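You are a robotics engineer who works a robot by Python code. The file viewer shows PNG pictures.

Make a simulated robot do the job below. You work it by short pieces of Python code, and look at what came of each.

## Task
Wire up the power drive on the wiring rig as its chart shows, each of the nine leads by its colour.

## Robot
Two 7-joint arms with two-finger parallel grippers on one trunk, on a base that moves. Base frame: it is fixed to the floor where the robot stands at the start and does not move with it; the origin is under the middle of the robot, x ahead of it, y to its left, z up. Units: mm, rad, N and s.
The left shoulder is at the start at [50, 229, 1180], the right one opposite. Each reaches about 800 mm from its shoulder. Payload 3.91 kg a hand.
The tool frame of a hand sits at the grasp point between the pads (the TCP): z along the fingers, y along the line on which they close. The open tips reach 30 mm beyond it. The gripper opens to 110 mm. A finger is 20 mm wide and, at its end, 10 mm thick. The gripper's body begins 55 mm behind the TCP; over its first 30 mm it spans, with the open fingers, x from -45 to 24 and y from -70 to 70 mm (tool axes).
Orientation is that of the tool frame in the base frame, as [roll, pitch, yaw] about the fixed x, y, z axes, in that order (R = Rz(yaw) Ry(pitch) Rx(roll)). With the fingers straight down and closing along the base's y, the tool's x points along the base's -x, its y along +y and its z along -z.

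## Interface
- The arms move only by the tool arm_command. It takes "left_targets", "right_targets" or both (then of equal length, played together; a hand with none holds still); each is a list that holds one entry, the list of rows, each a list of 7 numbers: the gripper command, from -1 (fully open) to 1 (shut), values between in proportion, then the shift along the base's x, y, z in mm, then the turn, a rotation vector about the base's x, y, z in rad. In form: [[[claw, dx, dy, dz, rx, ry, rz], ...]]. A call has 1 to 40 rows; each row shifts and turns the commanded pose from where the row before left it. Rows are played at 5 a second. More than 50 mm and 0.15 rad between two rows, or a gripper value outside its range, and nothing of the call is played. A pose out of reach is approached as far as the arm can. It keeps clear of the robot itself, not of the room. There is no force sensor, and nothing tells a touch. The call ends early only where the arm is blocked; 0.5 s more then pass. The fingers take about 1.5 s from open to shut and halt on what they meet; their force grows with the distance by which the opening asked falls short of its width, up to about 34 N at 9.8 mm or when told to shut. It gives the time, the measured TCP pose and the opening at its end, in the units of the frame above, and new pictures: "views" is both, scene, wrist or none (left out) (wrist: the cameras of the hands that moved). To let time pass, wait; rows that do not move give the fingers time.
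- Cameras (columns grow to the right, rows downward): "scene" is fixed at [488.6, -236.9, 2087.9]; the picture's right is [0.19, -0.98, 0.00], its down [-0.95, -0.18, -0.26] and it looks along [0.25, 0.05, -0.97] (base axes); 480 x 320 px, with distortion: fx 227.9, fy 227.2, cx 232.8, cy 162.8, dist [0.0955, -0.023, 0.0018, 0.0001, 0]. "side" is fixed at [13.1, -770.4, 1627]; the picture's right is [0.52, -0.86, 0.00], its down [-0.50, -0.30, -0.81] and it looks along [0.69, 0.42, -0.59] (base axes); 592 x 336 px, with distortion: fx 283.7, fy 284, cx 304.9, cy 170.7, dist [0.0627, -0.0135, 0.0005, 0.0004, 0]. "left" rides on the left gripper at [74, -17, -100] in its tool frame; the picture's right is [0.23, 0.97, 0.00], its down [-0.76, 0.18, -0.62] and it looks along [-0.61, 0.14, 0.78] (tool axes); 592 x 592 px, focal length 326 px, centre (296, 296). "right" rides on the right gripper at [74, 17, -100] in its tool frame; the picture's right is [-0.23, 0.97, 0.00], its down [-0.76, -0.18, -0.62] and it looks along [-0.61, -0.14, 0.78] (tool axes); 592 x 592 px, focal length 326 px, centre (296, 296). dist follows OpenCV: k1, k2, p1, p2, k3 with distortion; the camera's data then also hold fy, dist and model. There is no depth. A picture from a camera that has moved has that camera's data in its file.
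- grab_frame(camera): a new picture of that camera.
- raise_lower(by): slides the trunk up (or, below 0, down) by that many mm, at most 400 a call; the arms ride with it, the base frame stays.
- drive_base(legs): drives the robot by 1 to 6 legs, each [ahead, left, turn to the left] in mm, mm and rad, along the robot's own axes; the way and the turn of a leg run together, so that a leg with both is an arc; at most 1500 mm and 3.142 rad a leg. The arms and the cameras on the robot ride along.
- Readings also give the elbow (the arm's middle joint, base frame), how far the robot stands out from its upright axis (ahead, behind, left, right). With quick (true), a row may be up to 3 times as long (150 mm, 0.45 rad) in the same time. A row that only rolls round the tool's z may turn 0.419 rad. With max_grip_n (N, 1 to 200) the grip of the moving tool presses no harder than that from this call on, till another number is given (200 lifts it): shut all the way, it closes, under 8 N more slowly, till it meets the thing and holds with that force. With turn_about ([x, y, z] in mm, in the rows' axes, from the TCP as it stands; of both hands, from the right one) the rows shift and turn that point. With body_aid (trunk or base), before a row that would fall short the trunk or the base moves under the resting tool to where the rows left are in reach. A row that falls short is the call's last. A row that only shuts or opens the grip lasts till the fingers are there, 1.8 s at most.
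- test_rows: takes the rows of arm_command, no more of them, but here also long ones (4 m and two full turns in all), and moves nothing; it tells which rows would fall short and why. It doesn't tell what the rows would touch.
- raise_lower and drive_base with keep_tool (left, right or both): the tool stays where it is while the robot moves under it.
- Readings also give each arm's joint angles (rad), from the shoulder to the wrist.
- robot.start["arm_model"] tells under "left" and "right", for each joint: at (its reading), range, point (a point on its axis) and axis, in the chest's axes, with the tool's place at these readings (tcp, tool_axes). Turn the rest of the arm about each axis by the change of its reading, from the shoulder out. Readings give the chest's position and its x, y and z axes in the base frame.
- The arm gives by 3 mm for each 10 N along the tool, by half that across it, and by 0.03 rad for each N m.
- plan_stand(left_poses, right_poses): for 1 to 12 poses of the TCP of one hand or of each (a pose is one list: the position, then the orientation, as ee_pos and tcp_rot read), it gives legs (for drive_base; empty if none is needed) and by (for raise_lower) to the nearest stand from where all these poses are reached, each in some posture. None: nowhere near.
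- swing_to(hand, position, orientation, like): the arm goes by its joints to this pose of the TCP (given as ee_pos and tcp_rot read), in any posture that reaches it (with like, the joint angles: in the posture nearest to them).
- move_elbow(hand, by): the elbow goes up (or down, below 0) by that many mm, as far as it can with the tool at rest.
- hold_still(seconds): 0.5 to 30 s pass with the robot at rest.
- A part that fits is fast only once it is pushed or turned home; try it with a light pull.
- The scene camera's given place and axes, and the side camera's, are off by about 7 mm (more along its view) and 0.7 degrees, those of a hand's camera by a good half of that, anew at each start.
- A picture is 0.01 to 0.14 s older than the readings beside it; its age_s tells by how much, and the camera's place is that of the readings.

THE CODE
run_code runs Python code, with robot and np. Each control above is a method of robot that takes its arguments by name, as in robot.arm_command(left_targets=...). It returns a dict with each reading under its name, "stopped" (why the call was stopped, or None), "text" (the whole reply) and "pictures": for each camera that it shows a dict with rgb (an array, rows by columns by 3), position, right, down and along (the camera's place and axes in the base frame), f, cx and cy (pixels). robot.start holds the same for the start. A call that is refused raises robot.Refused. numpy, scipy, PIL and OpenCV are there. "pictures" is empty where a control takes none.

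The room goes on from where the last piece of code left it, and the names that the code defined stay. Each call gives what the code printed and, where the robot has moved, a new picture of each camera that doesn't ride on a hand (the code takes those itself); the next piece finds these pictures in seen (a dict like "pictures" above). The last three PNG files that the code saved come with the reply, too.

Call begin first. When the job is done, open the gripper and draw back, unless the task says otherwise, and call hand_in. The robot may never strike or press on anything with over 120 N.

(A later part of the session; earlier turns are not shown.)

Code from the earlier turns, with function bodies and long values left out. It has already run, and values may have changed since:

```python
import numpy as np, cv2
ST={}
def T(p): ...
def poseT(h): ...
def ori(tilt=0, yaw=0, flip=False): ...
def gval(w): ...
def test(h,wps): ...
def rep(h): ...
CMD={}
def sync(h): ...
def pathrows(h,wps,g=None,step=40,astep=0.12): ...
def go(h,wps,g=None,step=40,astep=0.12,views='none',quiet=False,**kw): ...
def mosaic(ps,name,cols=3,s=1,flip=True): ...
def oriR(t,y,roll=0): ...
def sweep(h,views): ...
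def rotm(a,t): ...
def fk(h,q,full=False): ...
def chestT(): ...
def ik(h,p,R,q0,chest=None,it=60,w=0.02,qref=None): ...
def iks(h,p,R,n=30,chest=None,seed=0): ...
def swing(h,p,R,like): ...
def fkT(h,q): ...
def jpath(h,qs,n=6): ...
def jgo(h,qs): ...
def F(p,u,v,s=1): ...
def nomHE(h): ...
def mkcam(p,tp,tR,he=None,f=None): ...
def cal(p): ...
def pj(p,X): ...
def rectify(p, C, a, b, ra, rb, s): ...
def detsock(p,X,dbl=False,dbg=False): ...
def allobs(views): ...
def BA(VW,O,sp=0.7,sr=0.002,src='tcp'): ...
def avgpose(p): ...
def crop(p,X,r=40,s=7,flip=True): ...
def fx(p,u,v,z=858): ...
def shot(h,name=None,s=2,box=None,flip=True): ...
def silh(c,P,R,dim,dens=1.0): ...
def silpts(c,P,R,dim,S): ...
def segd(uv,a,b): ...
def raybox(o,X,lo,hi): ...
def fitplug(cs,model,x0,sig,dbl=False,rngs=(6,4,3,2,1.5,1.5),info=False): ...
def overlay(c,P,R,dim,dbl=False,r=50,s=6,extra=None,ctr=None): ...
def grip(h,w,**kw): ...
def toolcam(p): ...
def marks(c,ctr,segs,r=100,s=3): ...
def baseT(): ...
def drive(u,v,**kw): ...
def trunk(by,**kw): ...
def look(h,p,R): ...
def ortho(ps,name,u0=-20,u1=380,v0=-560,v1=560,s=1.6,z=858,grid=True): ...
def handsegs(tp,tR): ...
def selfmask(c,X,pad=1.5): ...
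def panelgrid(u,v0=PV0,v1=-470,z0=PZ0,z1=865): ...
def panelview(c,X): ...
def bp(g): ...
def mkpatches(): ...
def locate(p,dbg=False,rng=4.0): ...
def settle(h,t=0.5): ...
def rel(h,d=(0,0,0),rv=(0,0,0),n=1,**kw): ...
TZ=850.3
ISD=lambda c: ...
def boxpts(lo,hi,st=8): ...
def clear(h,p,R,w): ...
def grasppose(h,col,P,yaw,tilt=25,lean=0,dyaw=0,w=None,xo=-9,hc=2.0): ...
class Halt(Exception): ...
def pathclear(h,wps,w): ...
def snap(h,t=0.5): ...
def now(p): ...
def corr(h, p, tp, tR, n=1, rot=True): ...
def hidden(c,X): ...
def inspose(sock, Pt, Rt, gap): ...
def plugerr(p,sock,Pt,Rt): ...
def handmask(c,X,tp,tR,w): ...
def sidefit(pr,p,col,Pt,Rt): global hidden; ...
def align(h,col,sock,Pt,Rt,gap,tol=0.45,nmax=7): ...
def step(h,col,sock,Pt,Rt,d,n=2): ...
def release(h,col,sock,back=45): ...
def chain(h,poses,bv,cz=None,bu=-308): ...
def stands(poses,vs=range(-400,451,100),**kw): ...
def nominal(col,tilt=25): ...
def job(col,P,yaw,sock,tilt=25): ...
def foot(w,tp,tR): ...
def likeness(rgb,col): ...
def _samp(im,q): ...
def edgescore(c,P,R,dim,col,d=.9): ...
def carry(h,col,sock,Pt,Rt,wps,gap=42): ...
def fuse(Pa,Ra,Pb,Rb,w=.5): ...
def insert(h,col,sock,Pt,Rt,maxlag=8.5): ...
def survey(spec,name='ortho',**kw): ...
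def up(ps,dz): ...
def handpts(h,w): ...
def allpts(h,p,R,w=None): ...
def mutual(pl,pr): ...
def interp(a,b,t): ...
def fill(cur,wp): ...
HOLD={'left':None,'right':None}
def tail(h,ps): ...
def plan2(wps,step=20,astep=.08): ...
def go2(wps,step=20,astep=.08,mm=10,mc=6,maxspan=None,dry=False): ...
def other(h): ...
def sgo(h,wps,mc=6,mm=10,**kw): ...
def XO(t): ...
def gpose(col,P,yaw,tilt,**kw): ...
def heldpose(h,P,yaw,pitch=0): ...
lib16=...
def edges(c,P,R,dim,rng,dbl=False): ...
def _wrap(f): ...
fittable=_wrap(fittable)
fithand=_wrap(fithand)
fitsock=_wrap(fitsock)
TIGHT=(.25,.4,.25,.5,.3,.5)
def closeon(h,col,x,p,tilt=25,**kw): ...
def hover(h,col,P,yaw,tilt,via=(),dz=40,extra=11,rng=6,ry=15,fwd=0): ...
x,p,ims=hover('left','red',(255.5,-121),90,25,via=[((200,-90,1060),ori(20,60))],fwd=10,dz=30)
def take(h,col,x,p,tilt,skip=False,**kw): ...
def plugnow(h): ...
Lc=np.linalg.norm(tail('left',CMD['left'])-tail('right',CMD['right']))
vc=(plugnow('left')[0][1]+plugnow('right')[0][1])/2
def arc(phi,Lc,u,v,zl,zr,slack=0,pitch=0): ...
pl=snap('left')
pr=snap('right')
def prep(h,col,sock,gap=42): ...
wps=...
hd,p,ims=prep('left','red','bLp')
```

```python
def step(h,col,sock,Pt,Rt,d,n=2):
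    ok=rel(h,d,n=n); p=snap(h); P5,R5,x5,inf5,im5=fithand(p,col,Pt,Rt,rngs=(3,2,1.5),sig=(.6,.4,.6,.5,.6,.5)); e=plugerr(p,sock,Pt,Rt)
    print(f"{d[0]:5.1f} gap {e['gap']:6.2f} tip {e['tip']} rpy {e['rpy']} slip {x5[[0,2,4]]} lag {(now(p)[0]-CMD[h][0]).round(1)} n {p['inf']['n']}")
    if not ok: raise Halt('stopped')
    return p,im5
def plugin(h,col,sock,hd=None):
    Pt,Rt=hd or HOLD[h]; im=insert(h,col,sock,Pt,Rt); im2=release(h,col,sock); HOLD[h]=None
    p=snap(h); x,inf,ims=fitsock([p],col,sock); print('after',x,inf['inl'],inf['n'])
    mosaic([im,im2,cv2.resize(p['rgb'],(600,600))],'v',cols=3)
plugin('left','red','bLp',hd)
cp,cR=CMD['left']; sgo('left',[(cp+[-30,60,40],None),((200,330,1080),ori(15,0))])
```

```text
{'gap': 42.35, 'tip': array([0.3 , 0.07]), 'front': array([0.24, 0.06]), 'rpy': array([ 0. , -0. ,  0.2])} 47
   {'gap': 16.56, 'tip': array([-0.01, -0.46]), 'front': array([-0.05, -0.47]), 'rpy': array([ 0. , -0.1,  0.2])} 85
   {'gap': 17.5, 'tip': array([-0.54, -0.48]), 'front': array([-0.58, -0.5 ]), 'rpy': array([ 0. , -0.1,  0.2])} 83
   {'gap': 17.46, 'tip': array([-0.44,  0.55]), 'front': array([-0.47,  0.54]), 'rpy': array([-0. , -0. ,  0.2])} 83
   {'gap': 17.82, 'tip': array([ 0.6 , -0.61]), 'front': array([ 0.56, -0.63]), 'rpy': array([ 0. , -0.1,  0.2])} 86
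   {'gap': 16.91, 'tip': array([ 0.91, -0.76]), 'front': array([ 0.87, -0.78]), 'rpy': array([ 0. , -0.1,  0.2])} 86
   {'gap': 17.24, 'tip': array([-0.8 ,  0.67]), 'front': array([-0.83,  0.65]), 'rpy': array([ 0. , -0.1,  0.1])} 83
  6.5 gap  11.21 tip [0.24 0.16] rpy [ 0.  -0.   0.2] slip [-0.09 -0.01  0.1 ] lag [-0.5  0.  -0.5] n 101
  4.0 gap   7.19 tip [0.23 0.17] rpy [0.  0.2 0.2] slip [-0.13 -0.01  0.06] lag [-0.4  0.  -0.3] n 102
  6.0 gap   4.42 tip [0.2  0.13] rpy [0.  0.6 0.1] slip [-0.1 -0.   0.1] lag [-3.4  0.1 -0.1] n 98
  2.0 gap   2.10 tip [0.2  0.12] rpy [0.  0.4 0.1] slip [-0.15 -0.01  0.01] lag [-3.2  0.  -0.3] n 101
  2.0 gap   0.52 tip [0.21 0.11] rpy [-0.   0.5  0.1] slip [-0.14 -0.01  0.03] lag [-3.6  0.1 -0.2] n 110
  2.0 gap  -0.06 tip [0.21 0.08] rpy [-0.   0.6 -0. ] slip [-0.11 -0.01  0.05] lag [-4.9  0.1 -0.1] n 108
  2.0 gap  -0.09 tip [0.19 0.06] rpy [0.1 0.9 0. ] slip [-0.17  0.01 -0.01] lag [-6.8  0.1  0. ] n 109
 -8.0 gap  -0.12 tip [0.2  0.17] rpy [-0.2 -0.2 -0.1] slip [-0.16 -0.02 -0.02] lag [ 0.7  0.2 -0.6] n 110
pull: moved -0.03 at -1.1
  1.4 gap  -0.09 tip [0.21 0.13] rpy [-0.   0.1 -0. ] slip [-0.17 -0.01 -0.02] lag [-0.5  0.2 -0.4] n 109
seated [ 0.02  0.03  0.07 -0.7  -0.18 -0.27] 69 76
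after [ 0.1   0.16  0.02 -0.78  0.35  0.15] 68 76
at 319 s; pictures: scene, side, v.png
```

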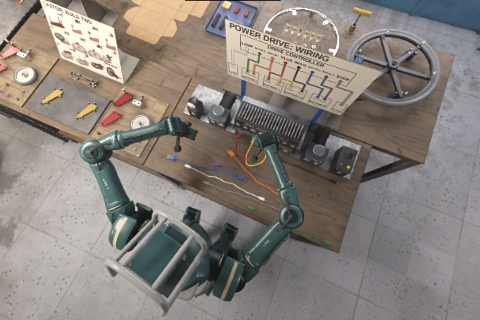

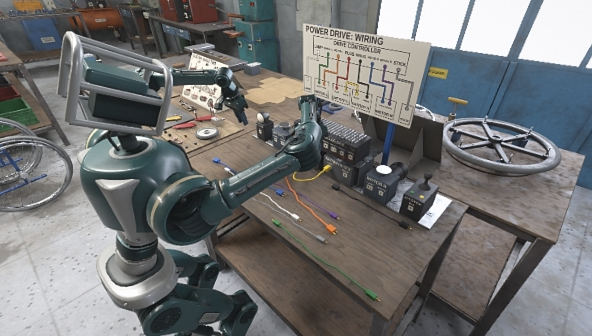

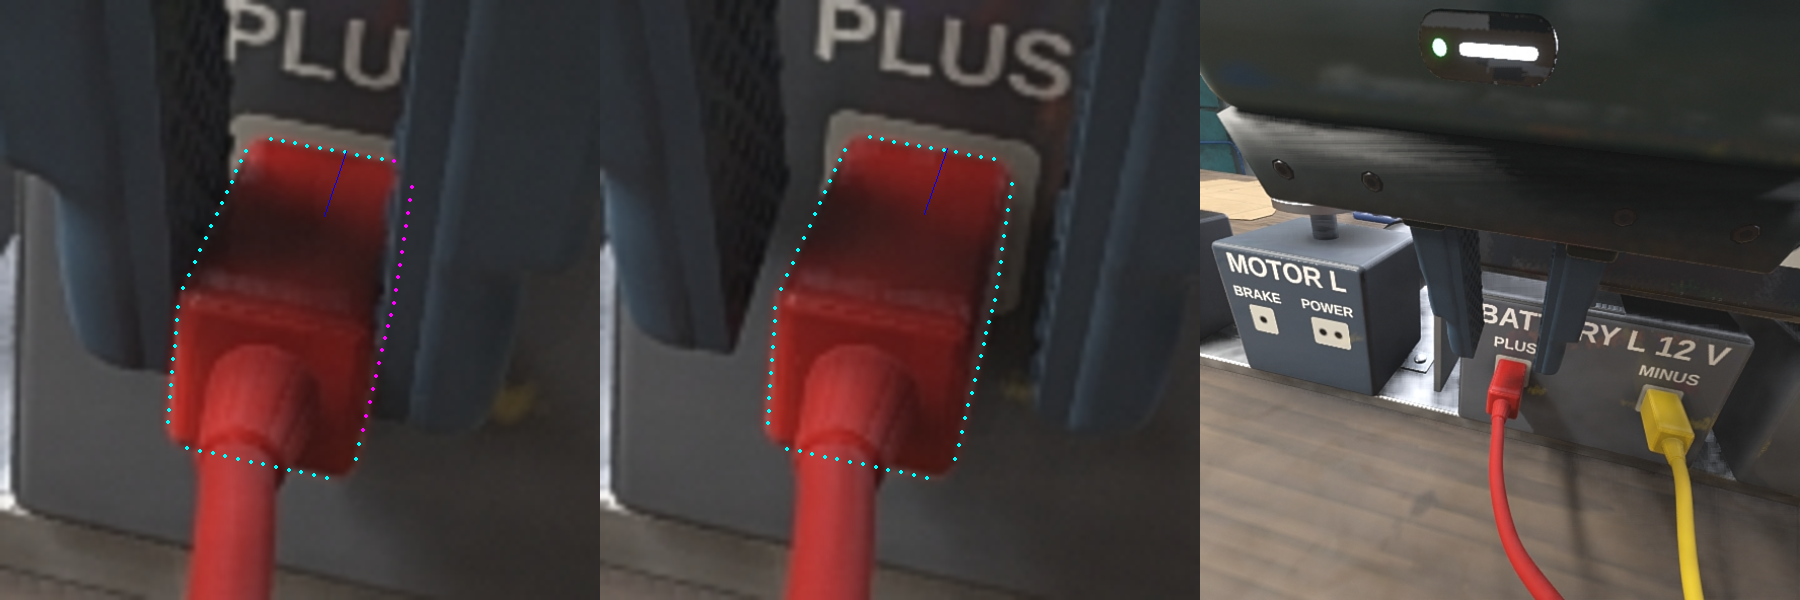

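```python
def front(h,col,sock,via=()):
    ip,iR=inspose(sock,*HOLD[h],35); t=test(h,list(via)+[(ip,iR),inspose(sock,*HOLD[h],-9)])['text']
    if 'every row' not in t: raise Halt(t[:400])
    sgo(h,list(via)+[(ip,iR)],step=20,astep=.08); rep(h)
    hd,p,ims=prep(h,col,sock); mosaic(ims,'v',cols=2,s=1.3); return hd
hd=front('right','red','cP')
```

```text
right T [ 305.15   27.54 1031.9 ] z [ 0.21 -0.   -0.98] y [-0.01  1.   -0.  ] w 15.8 q [ 1.88  0.28 -1.83  1.07  1.76 -1.41  0.76] elb [  33. -167. 1213.]
hand [ 0.34  0.21  0.33 -0.3  -0.08 -0.22] 46 53 {'gap': 34.35, 'tip': array([-1.6 ,  0.47]), 'front': array([-1.56,  0.44]), 'rpy': array([-0.2, -0.1, -0.2])} 207 15.8
at 321 s; pictures: scene, side, v.png
```

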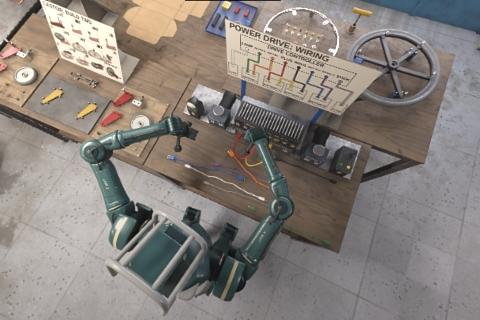

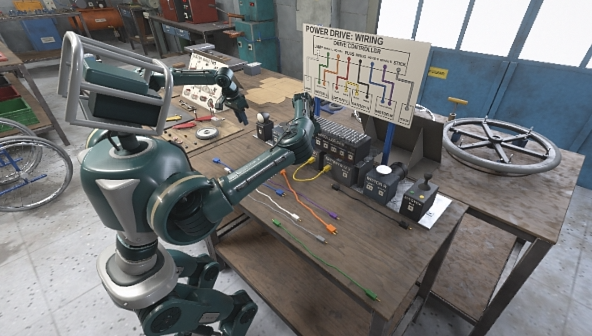

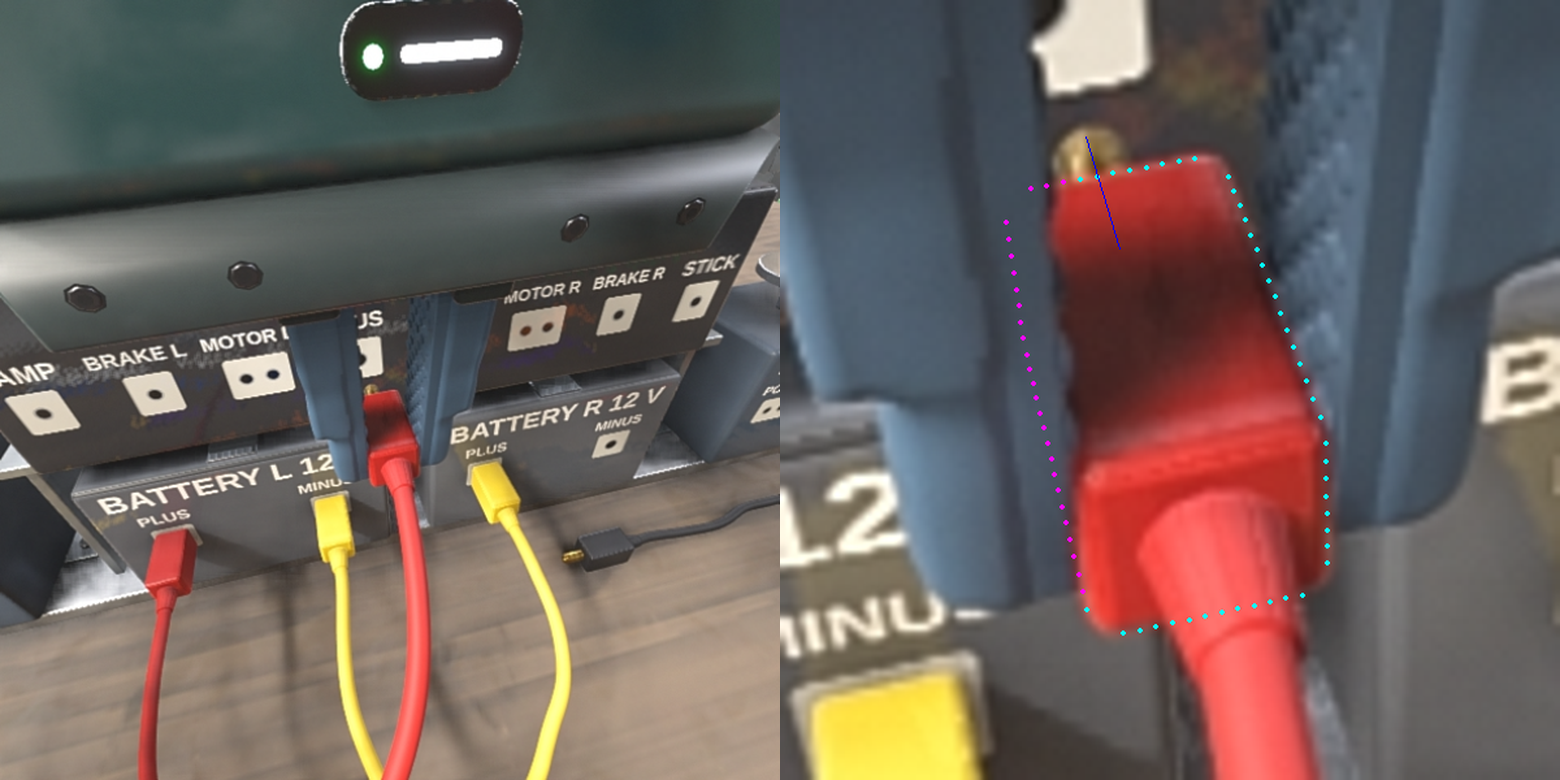

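```python
def align(h,col,sock,Pt,Rt,gap,tol=0.5,nmax=7):
    p=snap(h)
    for i in range(nmax):
        e=plugerr(p,sock,Pt,Rt); print('   gap',e['gap'],e['tip'],e['rpy'],p['inf']['n'])
        near=abs(e['gap']-gap)<1.4
        if near and abs(e['tip']).max()<tol+.05*i and abs(e['rpy']).max()<.6: return p
        ip,iR=inspose(sock,Pt,Rt,gap); a,A=now(p); rot=abs(e['rpy']).max()>.35
        if not rot: ip=ip+(iR-A)@(Pt+Rt@[22,0,0])
        if near and not rot: ip=a+(ip-a)*0.55
        corr(h,p,ip,iR,n=2 if abs(e['gap']-gap)>5 else 1,rot=rot); p=snap(h)
    if abs(plugerr(p,sock,Pt,Rt)['tip']).max()>1.0: raise Halt('not aligned')
    return p
plugin('right','red','cP',hd)
```

```text
gap 34.33 [-1.66  0.58] [-0.2 -0.1 -0.2] 209
   gap 17.77 [ 0.02 -0.78] [-0.3 -0.1 -0.2] 273
   gap 16.84 [0.32 0.16] [-0.3 -0.1 -0.2] 281
  6.5 gap  10.86 tip [0.12 0.27] rpy [-0.4 -0.1 -0.4] slip [ 0.18 -0.14 -0.02] lag [ 0.  -1.5  0. ] n 312
  4.0 gap   7.17 tip [0.07 0.32] rpy [-0.4  0.1 -0.3] slip [ 0.12 -0.08 -0.04] lag [-0.2 -1.5  0.2] n 335
  6.0 gap   4.56 tip [0.07 0.31] rpy [-0.5  0.8 -0.3] slip [ 0.12 -0.08 -0.02] lag [-3.3 -1.5  0.6] n 330
  2.0 gap   1.14 tip [0.07 0.32] rpy [-0.5  0.5 -0.4] slip [ 0.23 -0.11 -0.04] lag [-2.  -1.5  0.5] n 350
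  2.0 gap   0.59 tip [0.07 0.3 ] rpy [-0.5  0.7 -0.3] slip [ 0.23 -0.11 -0.03] lag [-3.4 -1.5  0.5] n 351
  2.0 gap   0.57 tip [0.09 0.26] rpy [-0.5  1.  -0.3] slip [ 0.23 -0.1  -0.06] lag [-5.2 -1.5  0.7] n 349
 -7.3 gap   0.65 tip [0.07 0.38] rpy [-0.3 -0.1 -0.3] slip [ 0.14 -0.06 -0.08] lag [ 1.5 -1.6  0.1] n 356
pull: moved 0.08 at -1.0
  1.3 gap   0.65 tip [0.07 0.37] rpy [-0.4 -0.  -0.4] slip [ 0.22 -0.1  -0.03] lag [ 0.2 -1.5  0.2] n 356
seated [-0.23  0.18  0.03  0.54  0.14  0.22] 94 95
after [-0.29  0.22  0.    1.84  0.13  0.38] 77 82
at 337 s; pictures: scene, side, v.png
```

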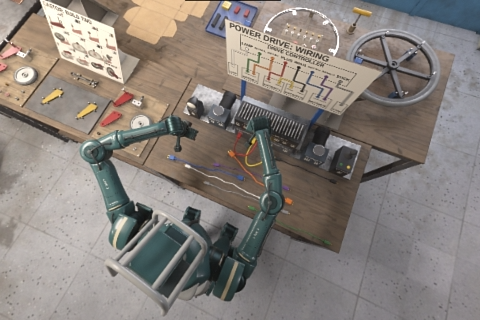

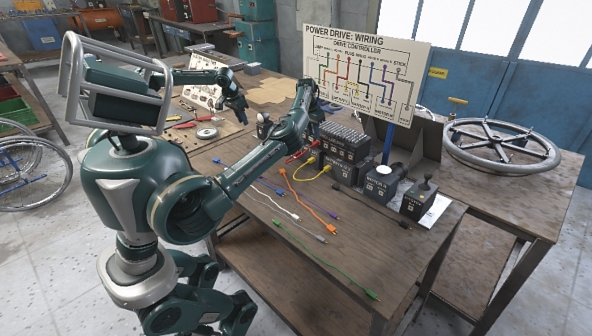

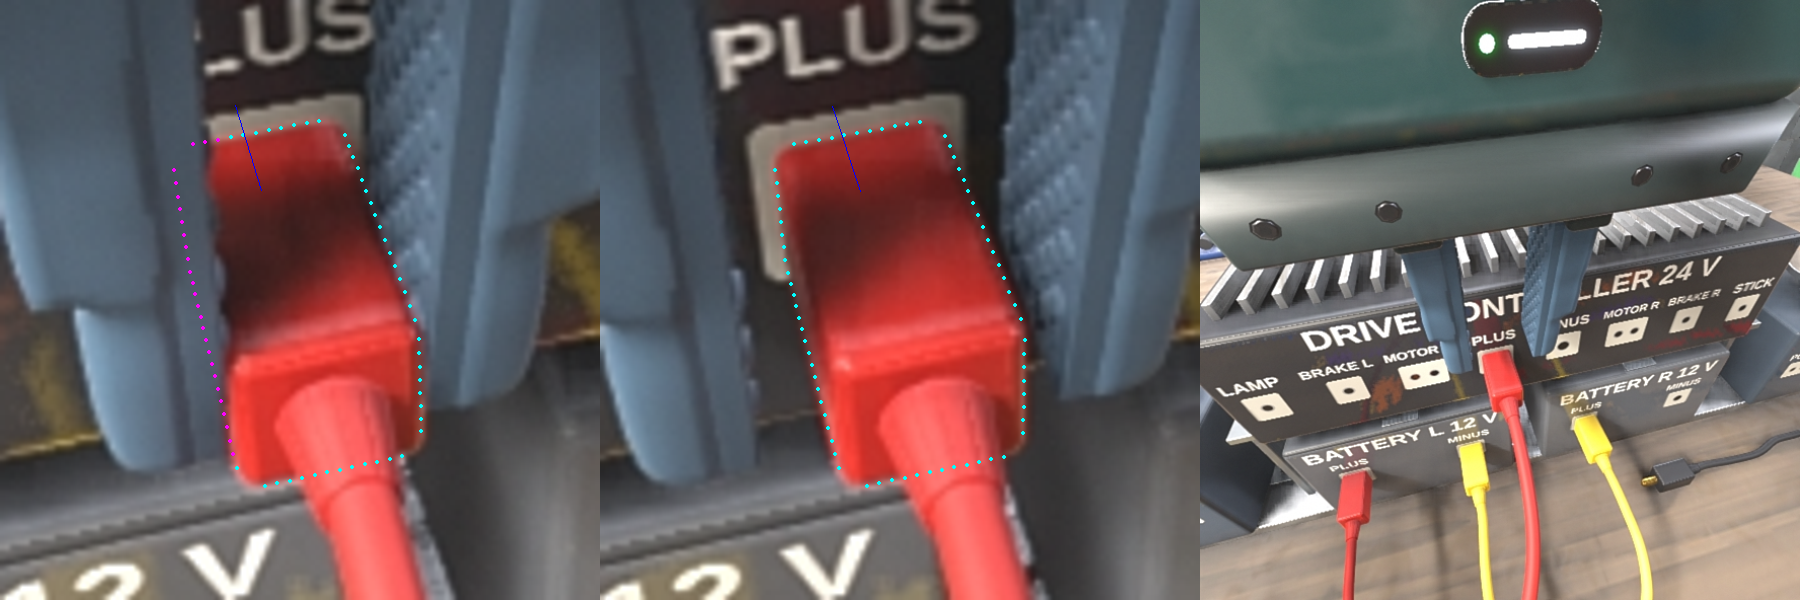

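```python
def park(z=1100,u=110):
    b=baseT()[0]; go2([(((u,b[1]+290,z),ori(15,0)),((u,b[1]-290,z),ori(15,0)))],step=35,astep=.12)
cp,cR=CMD['right']; sgo('right',[(cp+[-50,-20,40],None)]); park()
drive(-307,-275); grip('right',110)
Rr_=ori(25,0); rk=np.array([336,-262,TZ+1.5])-Rr_@[10,0,30]
sgo('right',[(rk+[-40,0,110],Rr_),(rk+[-3,0,40],Rr_)]); p=snap('right'); print(p['inf'],clear('right',rk,Rr_,110))
mosaic([marks(p['cam'],rk-[0,0,20],foot(110,rk,Rr_),r=250,s=2)],'v',cols=1); _=ortho([p],'ortho',u0=200,u1=370,v0=-460,v1=-60,s=3.5,z=853.3)
```

```text
{'mutual': 239.5, 'rig': (91.9, 'fing', 'ctl', 'right'), 'low': 201.0, 'span': 0.0, 'n': 7}
base (array([-306.32, -281.84]), 0.015999999999999986) 343.3
{'n': 65, 'med': 0.08, 'x': array([ 0.46, -0.18,  0.35,  0.91,  0.24,  0.5 ]), 'sd': array([0.1 , 0.03, 0.07])} ([(5.4, 'fing', 'plate'), (8.4, 'fing', 'mR')], 1.5)
at 348 s; pictures: scene, side, v.png, ortho.png
```

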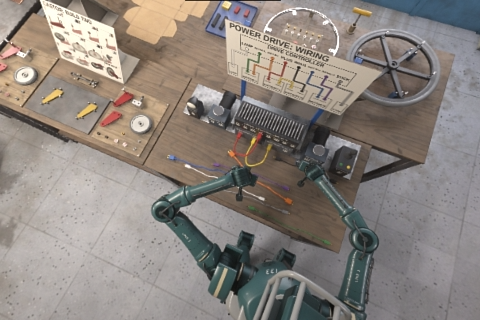

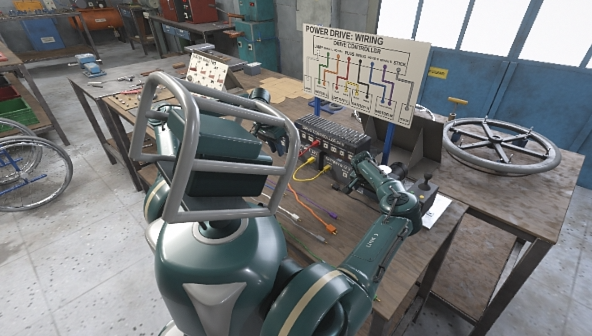

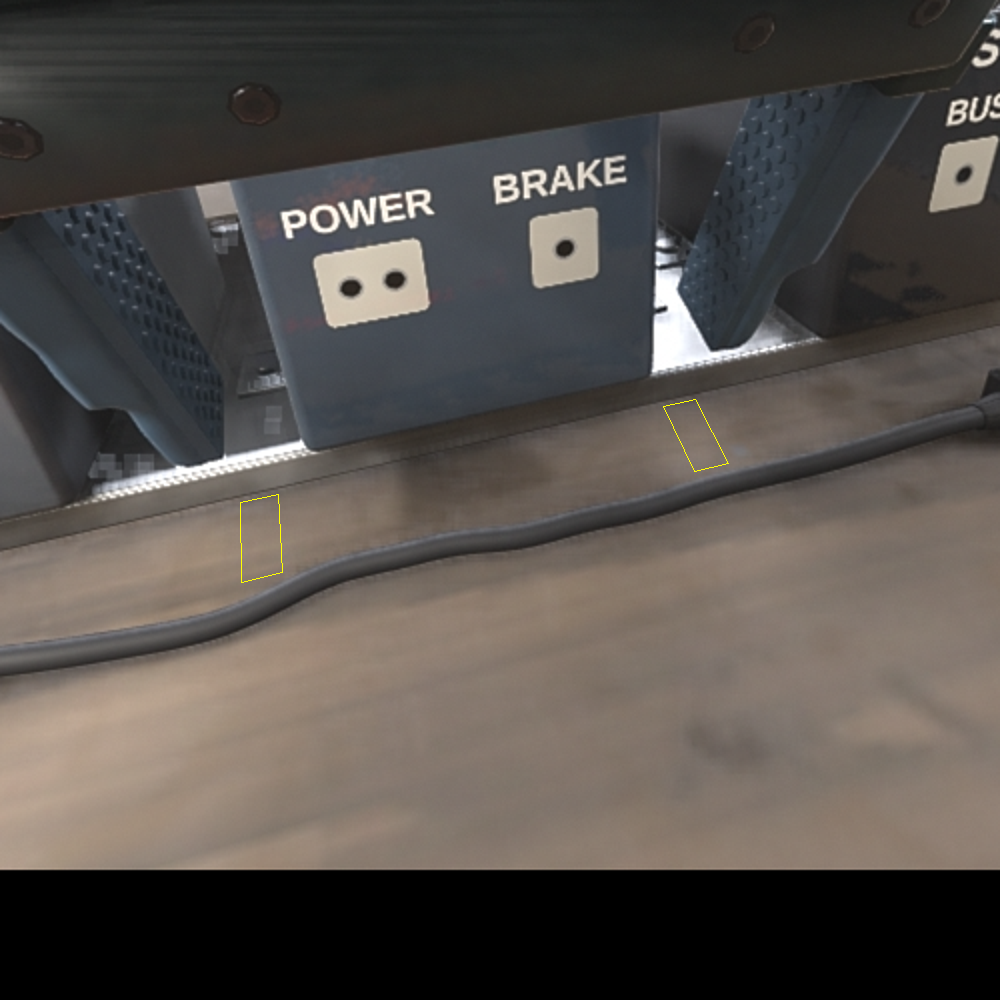

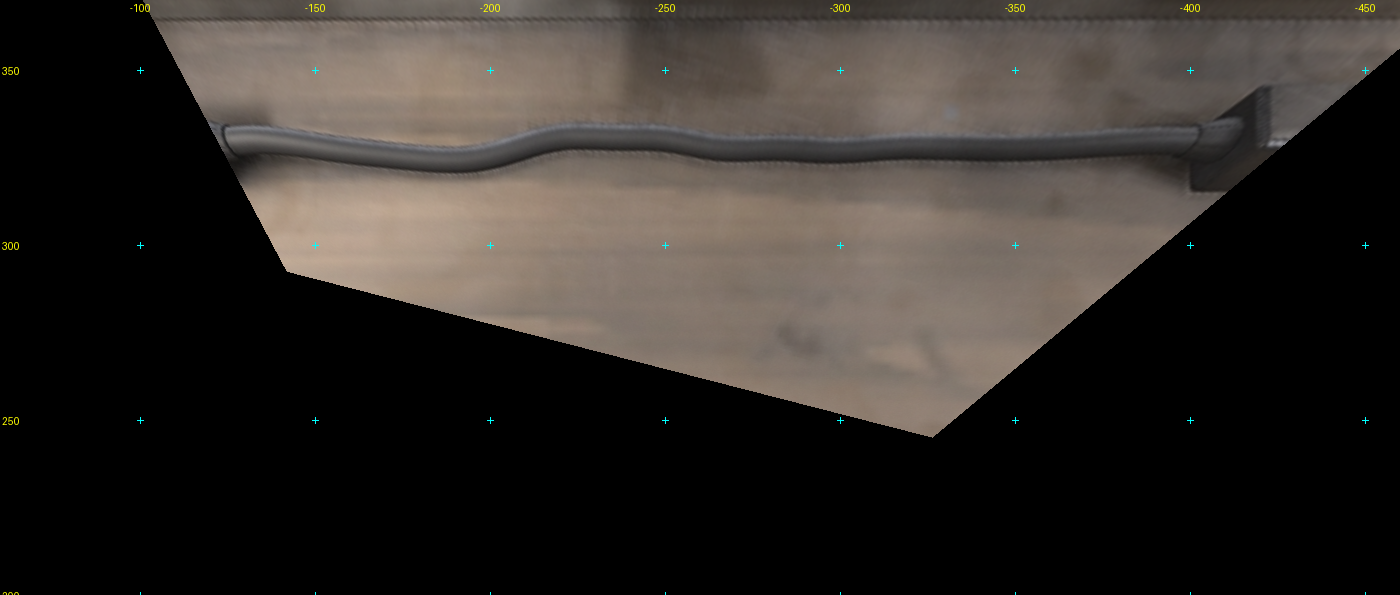

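```python
h='right'
corr(h,p,rk+[-.5,0,6],Rr_,n=4); p=snap(h); corr(h,p,rk+[0,0,.7],Rr_,n=2); p=snap(h); print(now(p)[0]-rk)
cp,cR=CMD[h]; go(h,[(cp+[-83,-12,0],None)],step=8); p=snap(h); print(now(p)[0]-rk)
cp,cR=CMD[h]; sgo(h,[(cp+[10,0,5],None),(cp+[0,0,100],None),((200,-270,1090),ori(-5,10))])
p=snap(h); _=ortho([p],'ortho',u0=100,u1=370,v0=-520,v1=0,s=3)
```

```text
[ 0.58 -0.45  0.91]
  go err [0.64 1.75 2.65] [ 0.5  -6.88 -5.07]
[-81.28 -12.17   2.92]
at 357 s; pictures: scene, side, ortho.png
```

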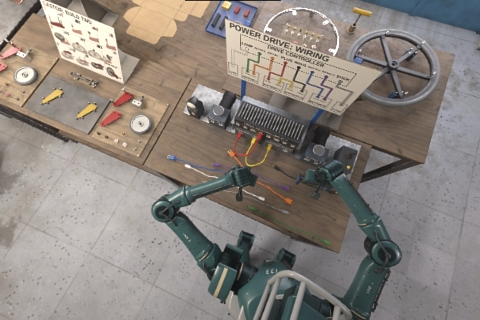

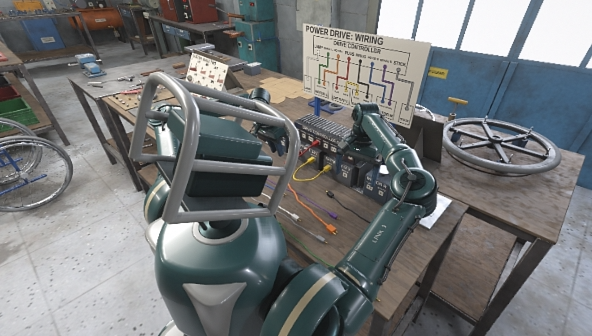

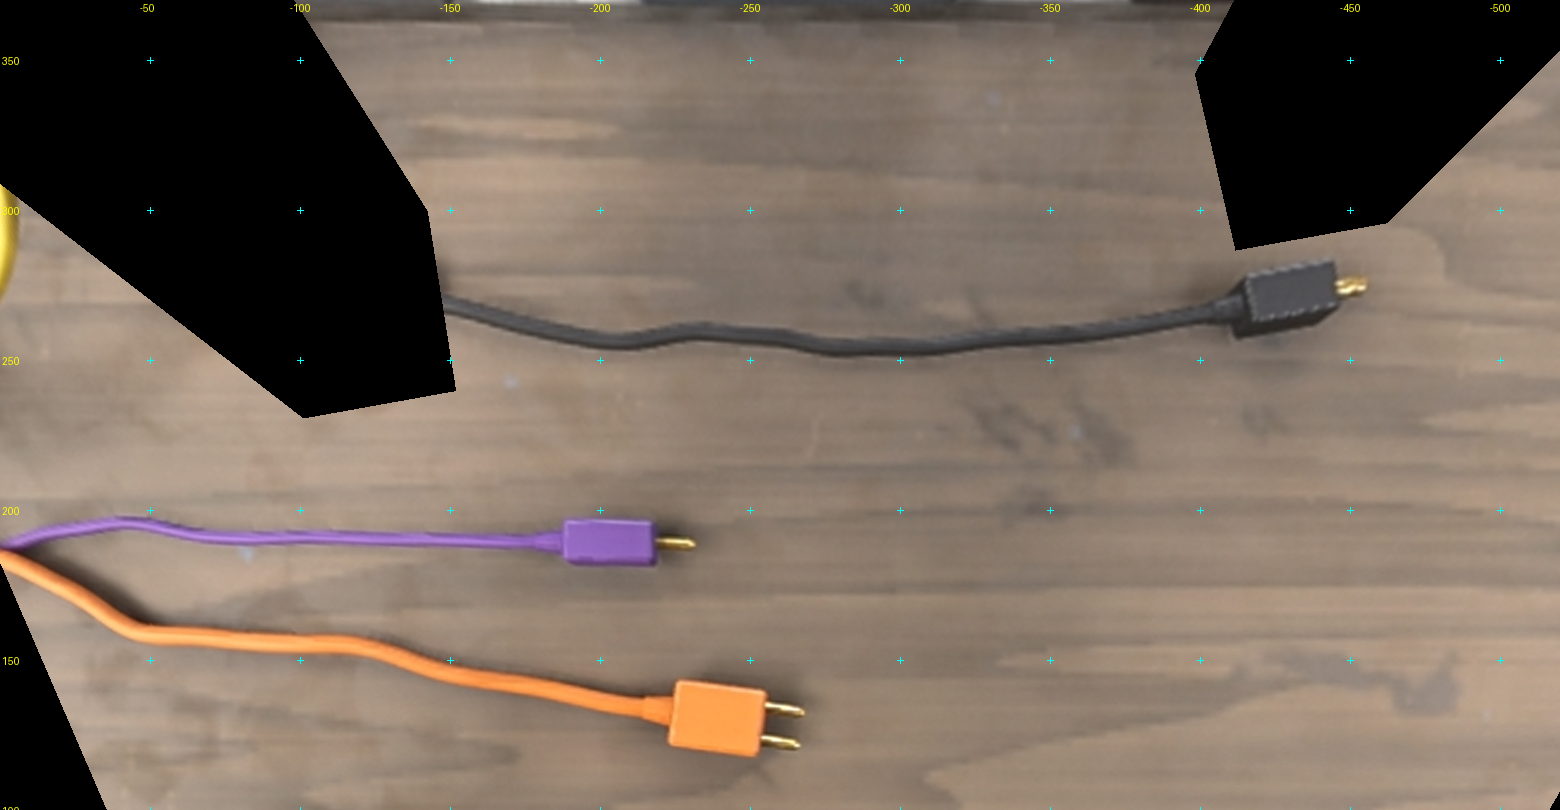

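```python
xr,inf,im0=fittable([p],'black',(270,-427),-81); print(xr,inf)
sgo('right',[((180,-500,1080),ori(15,-20))])
x,p,ims=hover('left','black',(278,-122),75,12,via=[((190,-120,1080),ori(12,50))],rng=9); mosaic(ims+im0,'v',cols=4,s=.75); rep('left')
```

```text
[ 268.9  -426.4   859.33  -79.3    -0.      7.22] {'n': 40, 'inl': 36, 'med': 0.09, 'sc': 0.58, 'dz': np.float64(-0.1)}
black [ 273.71 -119.59  858.52   77.89    0.      2.64] {'n': 82, 'inl': 49, 'med': 0.46, 'sc': 0.49, 'dz': np.float64(-0.4)}
left T [ 274.76 -128.13  922.8 ] z [ 0.05  0.2  -0.98] y [-0.97  0.26 -0.  ] w 27.7 q [ 1.79  0.26 -2.05  1.13  1.77 -1.4   2.1 ] elb [  39.   17. 1180.]
at 363 s; pictures: scene, side, v.png
```

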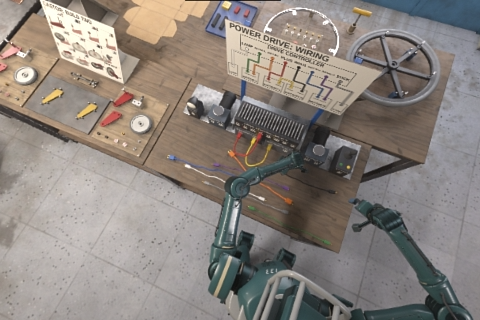

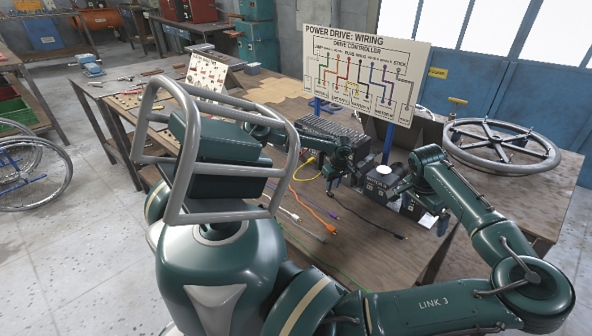

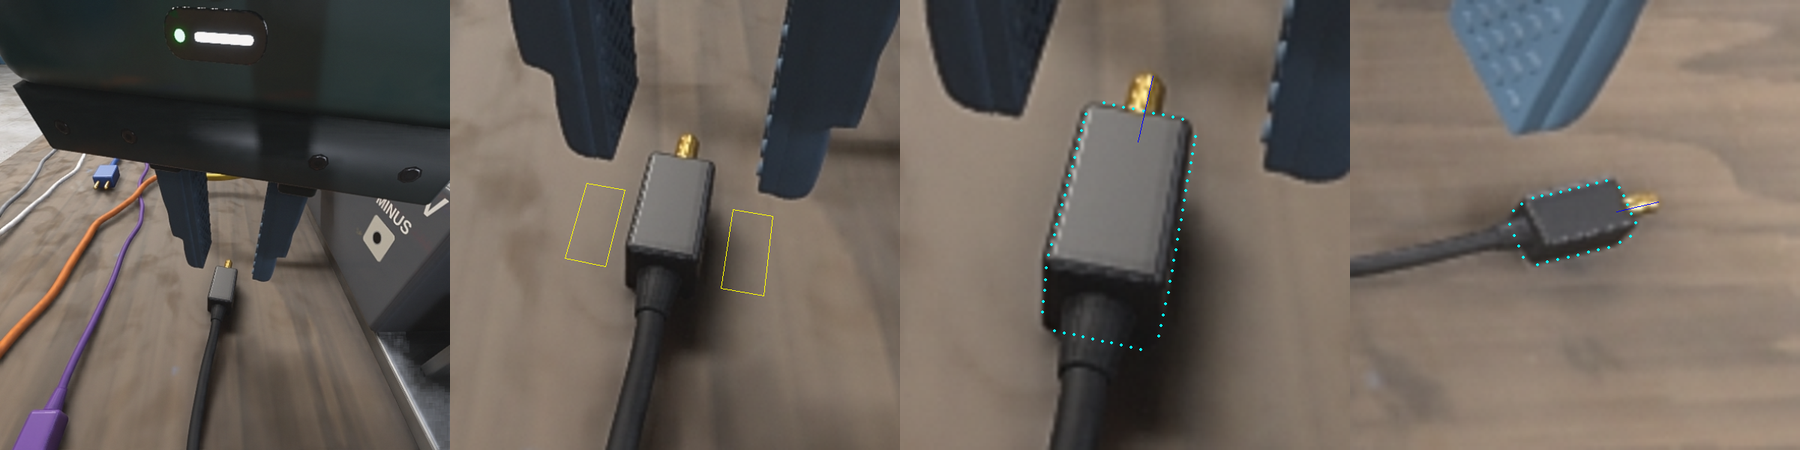

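```python
src=lib16.split('def _wrap')[0].replace("if col=='black': lo,full=5,25","if col=='black':\n            lg=np.log(np.maximum(pr[...,0]*.7+pr[...,1]*.3,0)+60); g=(lg[:,4:]-lg[:,:-4])*120; lo,full=4,20")
exec(src); lib16b=src
x,inf,ims=fittable([p],'black',x[:3],x[3]); print(x,inf)
mosaic(ims,'v',cols=1,s=1.3)
```

```text
[ 273.31 -119.45  858.79   78.09    0.72   -0.82] {'n': 83, 'inl': 68, 'med': 0.2, 'sc': 0.49, 'dz': np.float64(-0.1)}
at 363 s; pictures: v.png
```

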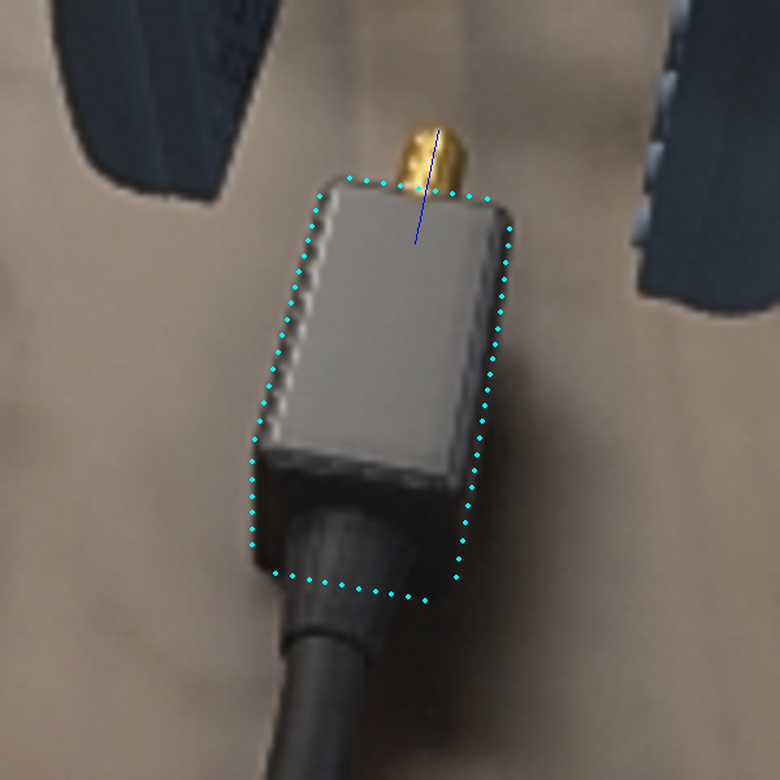

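```python
ims=take('left','black',x,p,12); 
for dz in(0,15,30,80): print(dz,mutual(poseT('left'),up(gpose('black',xr,xr[3],25),dz)))
x,p,ims2=hover('right','black',xr[:2],xr[3],25,via=[((220,-470,1030),ori(20,-60))],fwd=12,dz=28); mosaic(ims+[ims[1]]+ims2,'v'); rep('right')
for dz in(0,15): print(dz,mutual(poseT('left'),up(gpose('black',x,x[3],25),dz)))
```

```text
table [ 273.71 -119.87  859.11   78.4     0.63    2.96] {'n': 86, 'inl': 71, 'med': 0.11, 'sc': 0.45, 'dz': np.float64(0.0)}
at [-0.66  1.47  0.04] [ 274.09 -118.02  858.62   78.29    0.55    1.  ] 86 91
width 15.7 hand [-2.56  0.3  26.24] tilt 12.5 [ 0.01  0.3   0.04 -0.11 -0.04  0.46] 29 43
0 25.0
15 18.5
30 11.3
80 37.7
black [ 267.52 -428.42  858.82  -81.85   -0.56   -0.15] {'n': 94, 'inl': 79, 'med': 0.12, 'sc': 0.55, 'dz': np.float64(0.1)}
right T [ 267.02 -425.94  912.2 ] z [ 0.08 -0.42 -0.91] y [ 0.98  0.19 -0.  ] w 27.6 q [ 1.72  0.23 -2.01  1.16  1.54 -1.56  2.3 ] elb [  50. -557. 1168.]
0 25.5
15 19.4
at 373 s; pictures: scene, side, v.png
```

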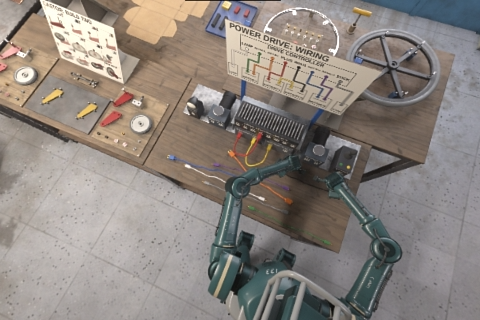

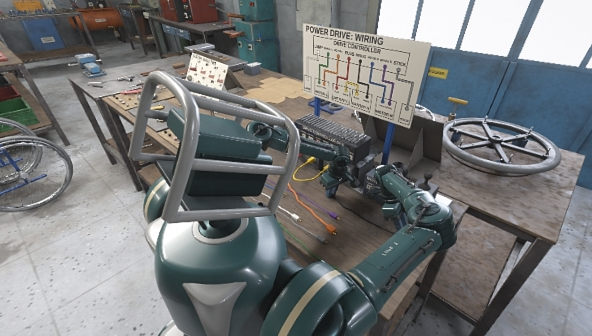

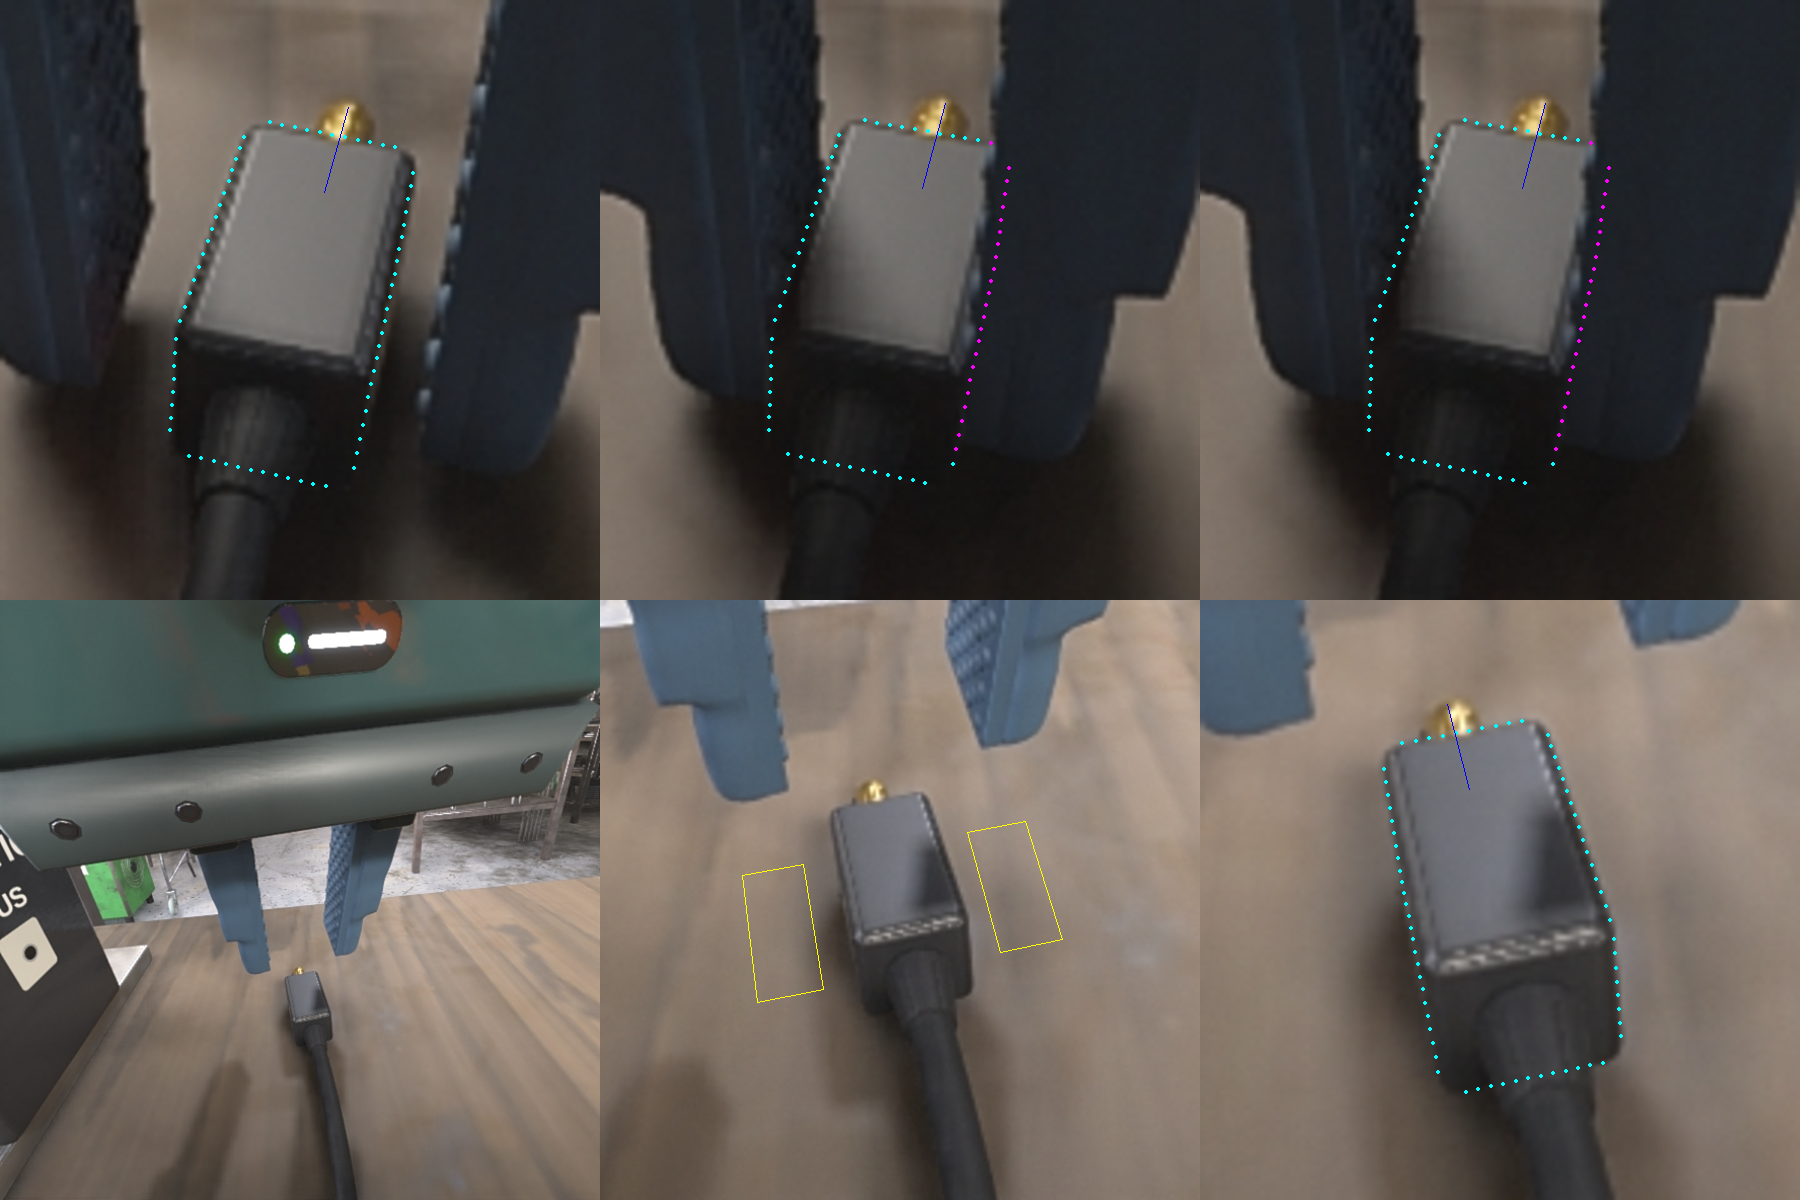

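```python
ims=take('right','black',x,p,25,skip=True)
Lc=261; vc=(plugnow('left')[0][1]+plugnow('right')[0][1])/2; print(plugnow('left'),plugnow('right'),np.linalg.norm(tail('left',CMD['left'])-tail('right',CMD['right'])))
wps=[arc(10,Lc,255,vc,905,900,1,5),arc(10,Lc,235,vc,985,955,5,12),arc(30,Lc,220,vc,1005,965,5,12),arc(60,Lc,205,vc,1020,975,0,6),arc(90,Lc,190,vc,1040,980,-10)]
go2(wps,astep=.09,maxspan=263)
def both(col):
    ims=[]
    for hh in('left','right'):
        p=snap(hh); Pt,Rt,xx,inf,im=fithand(p,col,*HOLD[hh],sig=TIGHT); print(hh,xx,inf['inl'],inf['n'],ST[hh+'_width']); ims+=[cv2.resize(p['rgb'],(600,600)),im]
    return ims
mosaic(ims+both('black'),'v',cols=3)
```

```text
table [ 267.93 -428.17  858.54  -81.84    0.21    0.16] {'n': 79, 'inl': 63, 'med': 0.1, 'sc': 0.43, 'dz': np.float64(-0.1)}
at [0.01 0.24 0.73] [ 267.72 -427.28  858.68  -81.92    0.69    0.31] 66 82
width 15.9 hand [ 0.14  0.23 28.43] tilt 25.5 [ 0.    0.23 -0.03 -0.06 -0.01 -0.06] 36 44
(array([ 272.71, -118.64,  860.39]), np.float64(78.79034017731337)) (array([ 268.81, -428.04,  858.51]), np.float64(-82.09519037495092)) 260.1332057675387
{'mutual': 29.9, 'rig': (34.5, 'rail', 'ctl', 'left'), 'low': 16.6, 'span': 259.7, 'n': 24}
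left [-0.12 -0.03 -0.18 -0.12  0.03  0.07] 16 34 15.7
right [ 0.12  0.08  0.05  0.02  0.06 -0.36] 19 48 15.9
at 384 s; pictures: scene, side, v.png
```

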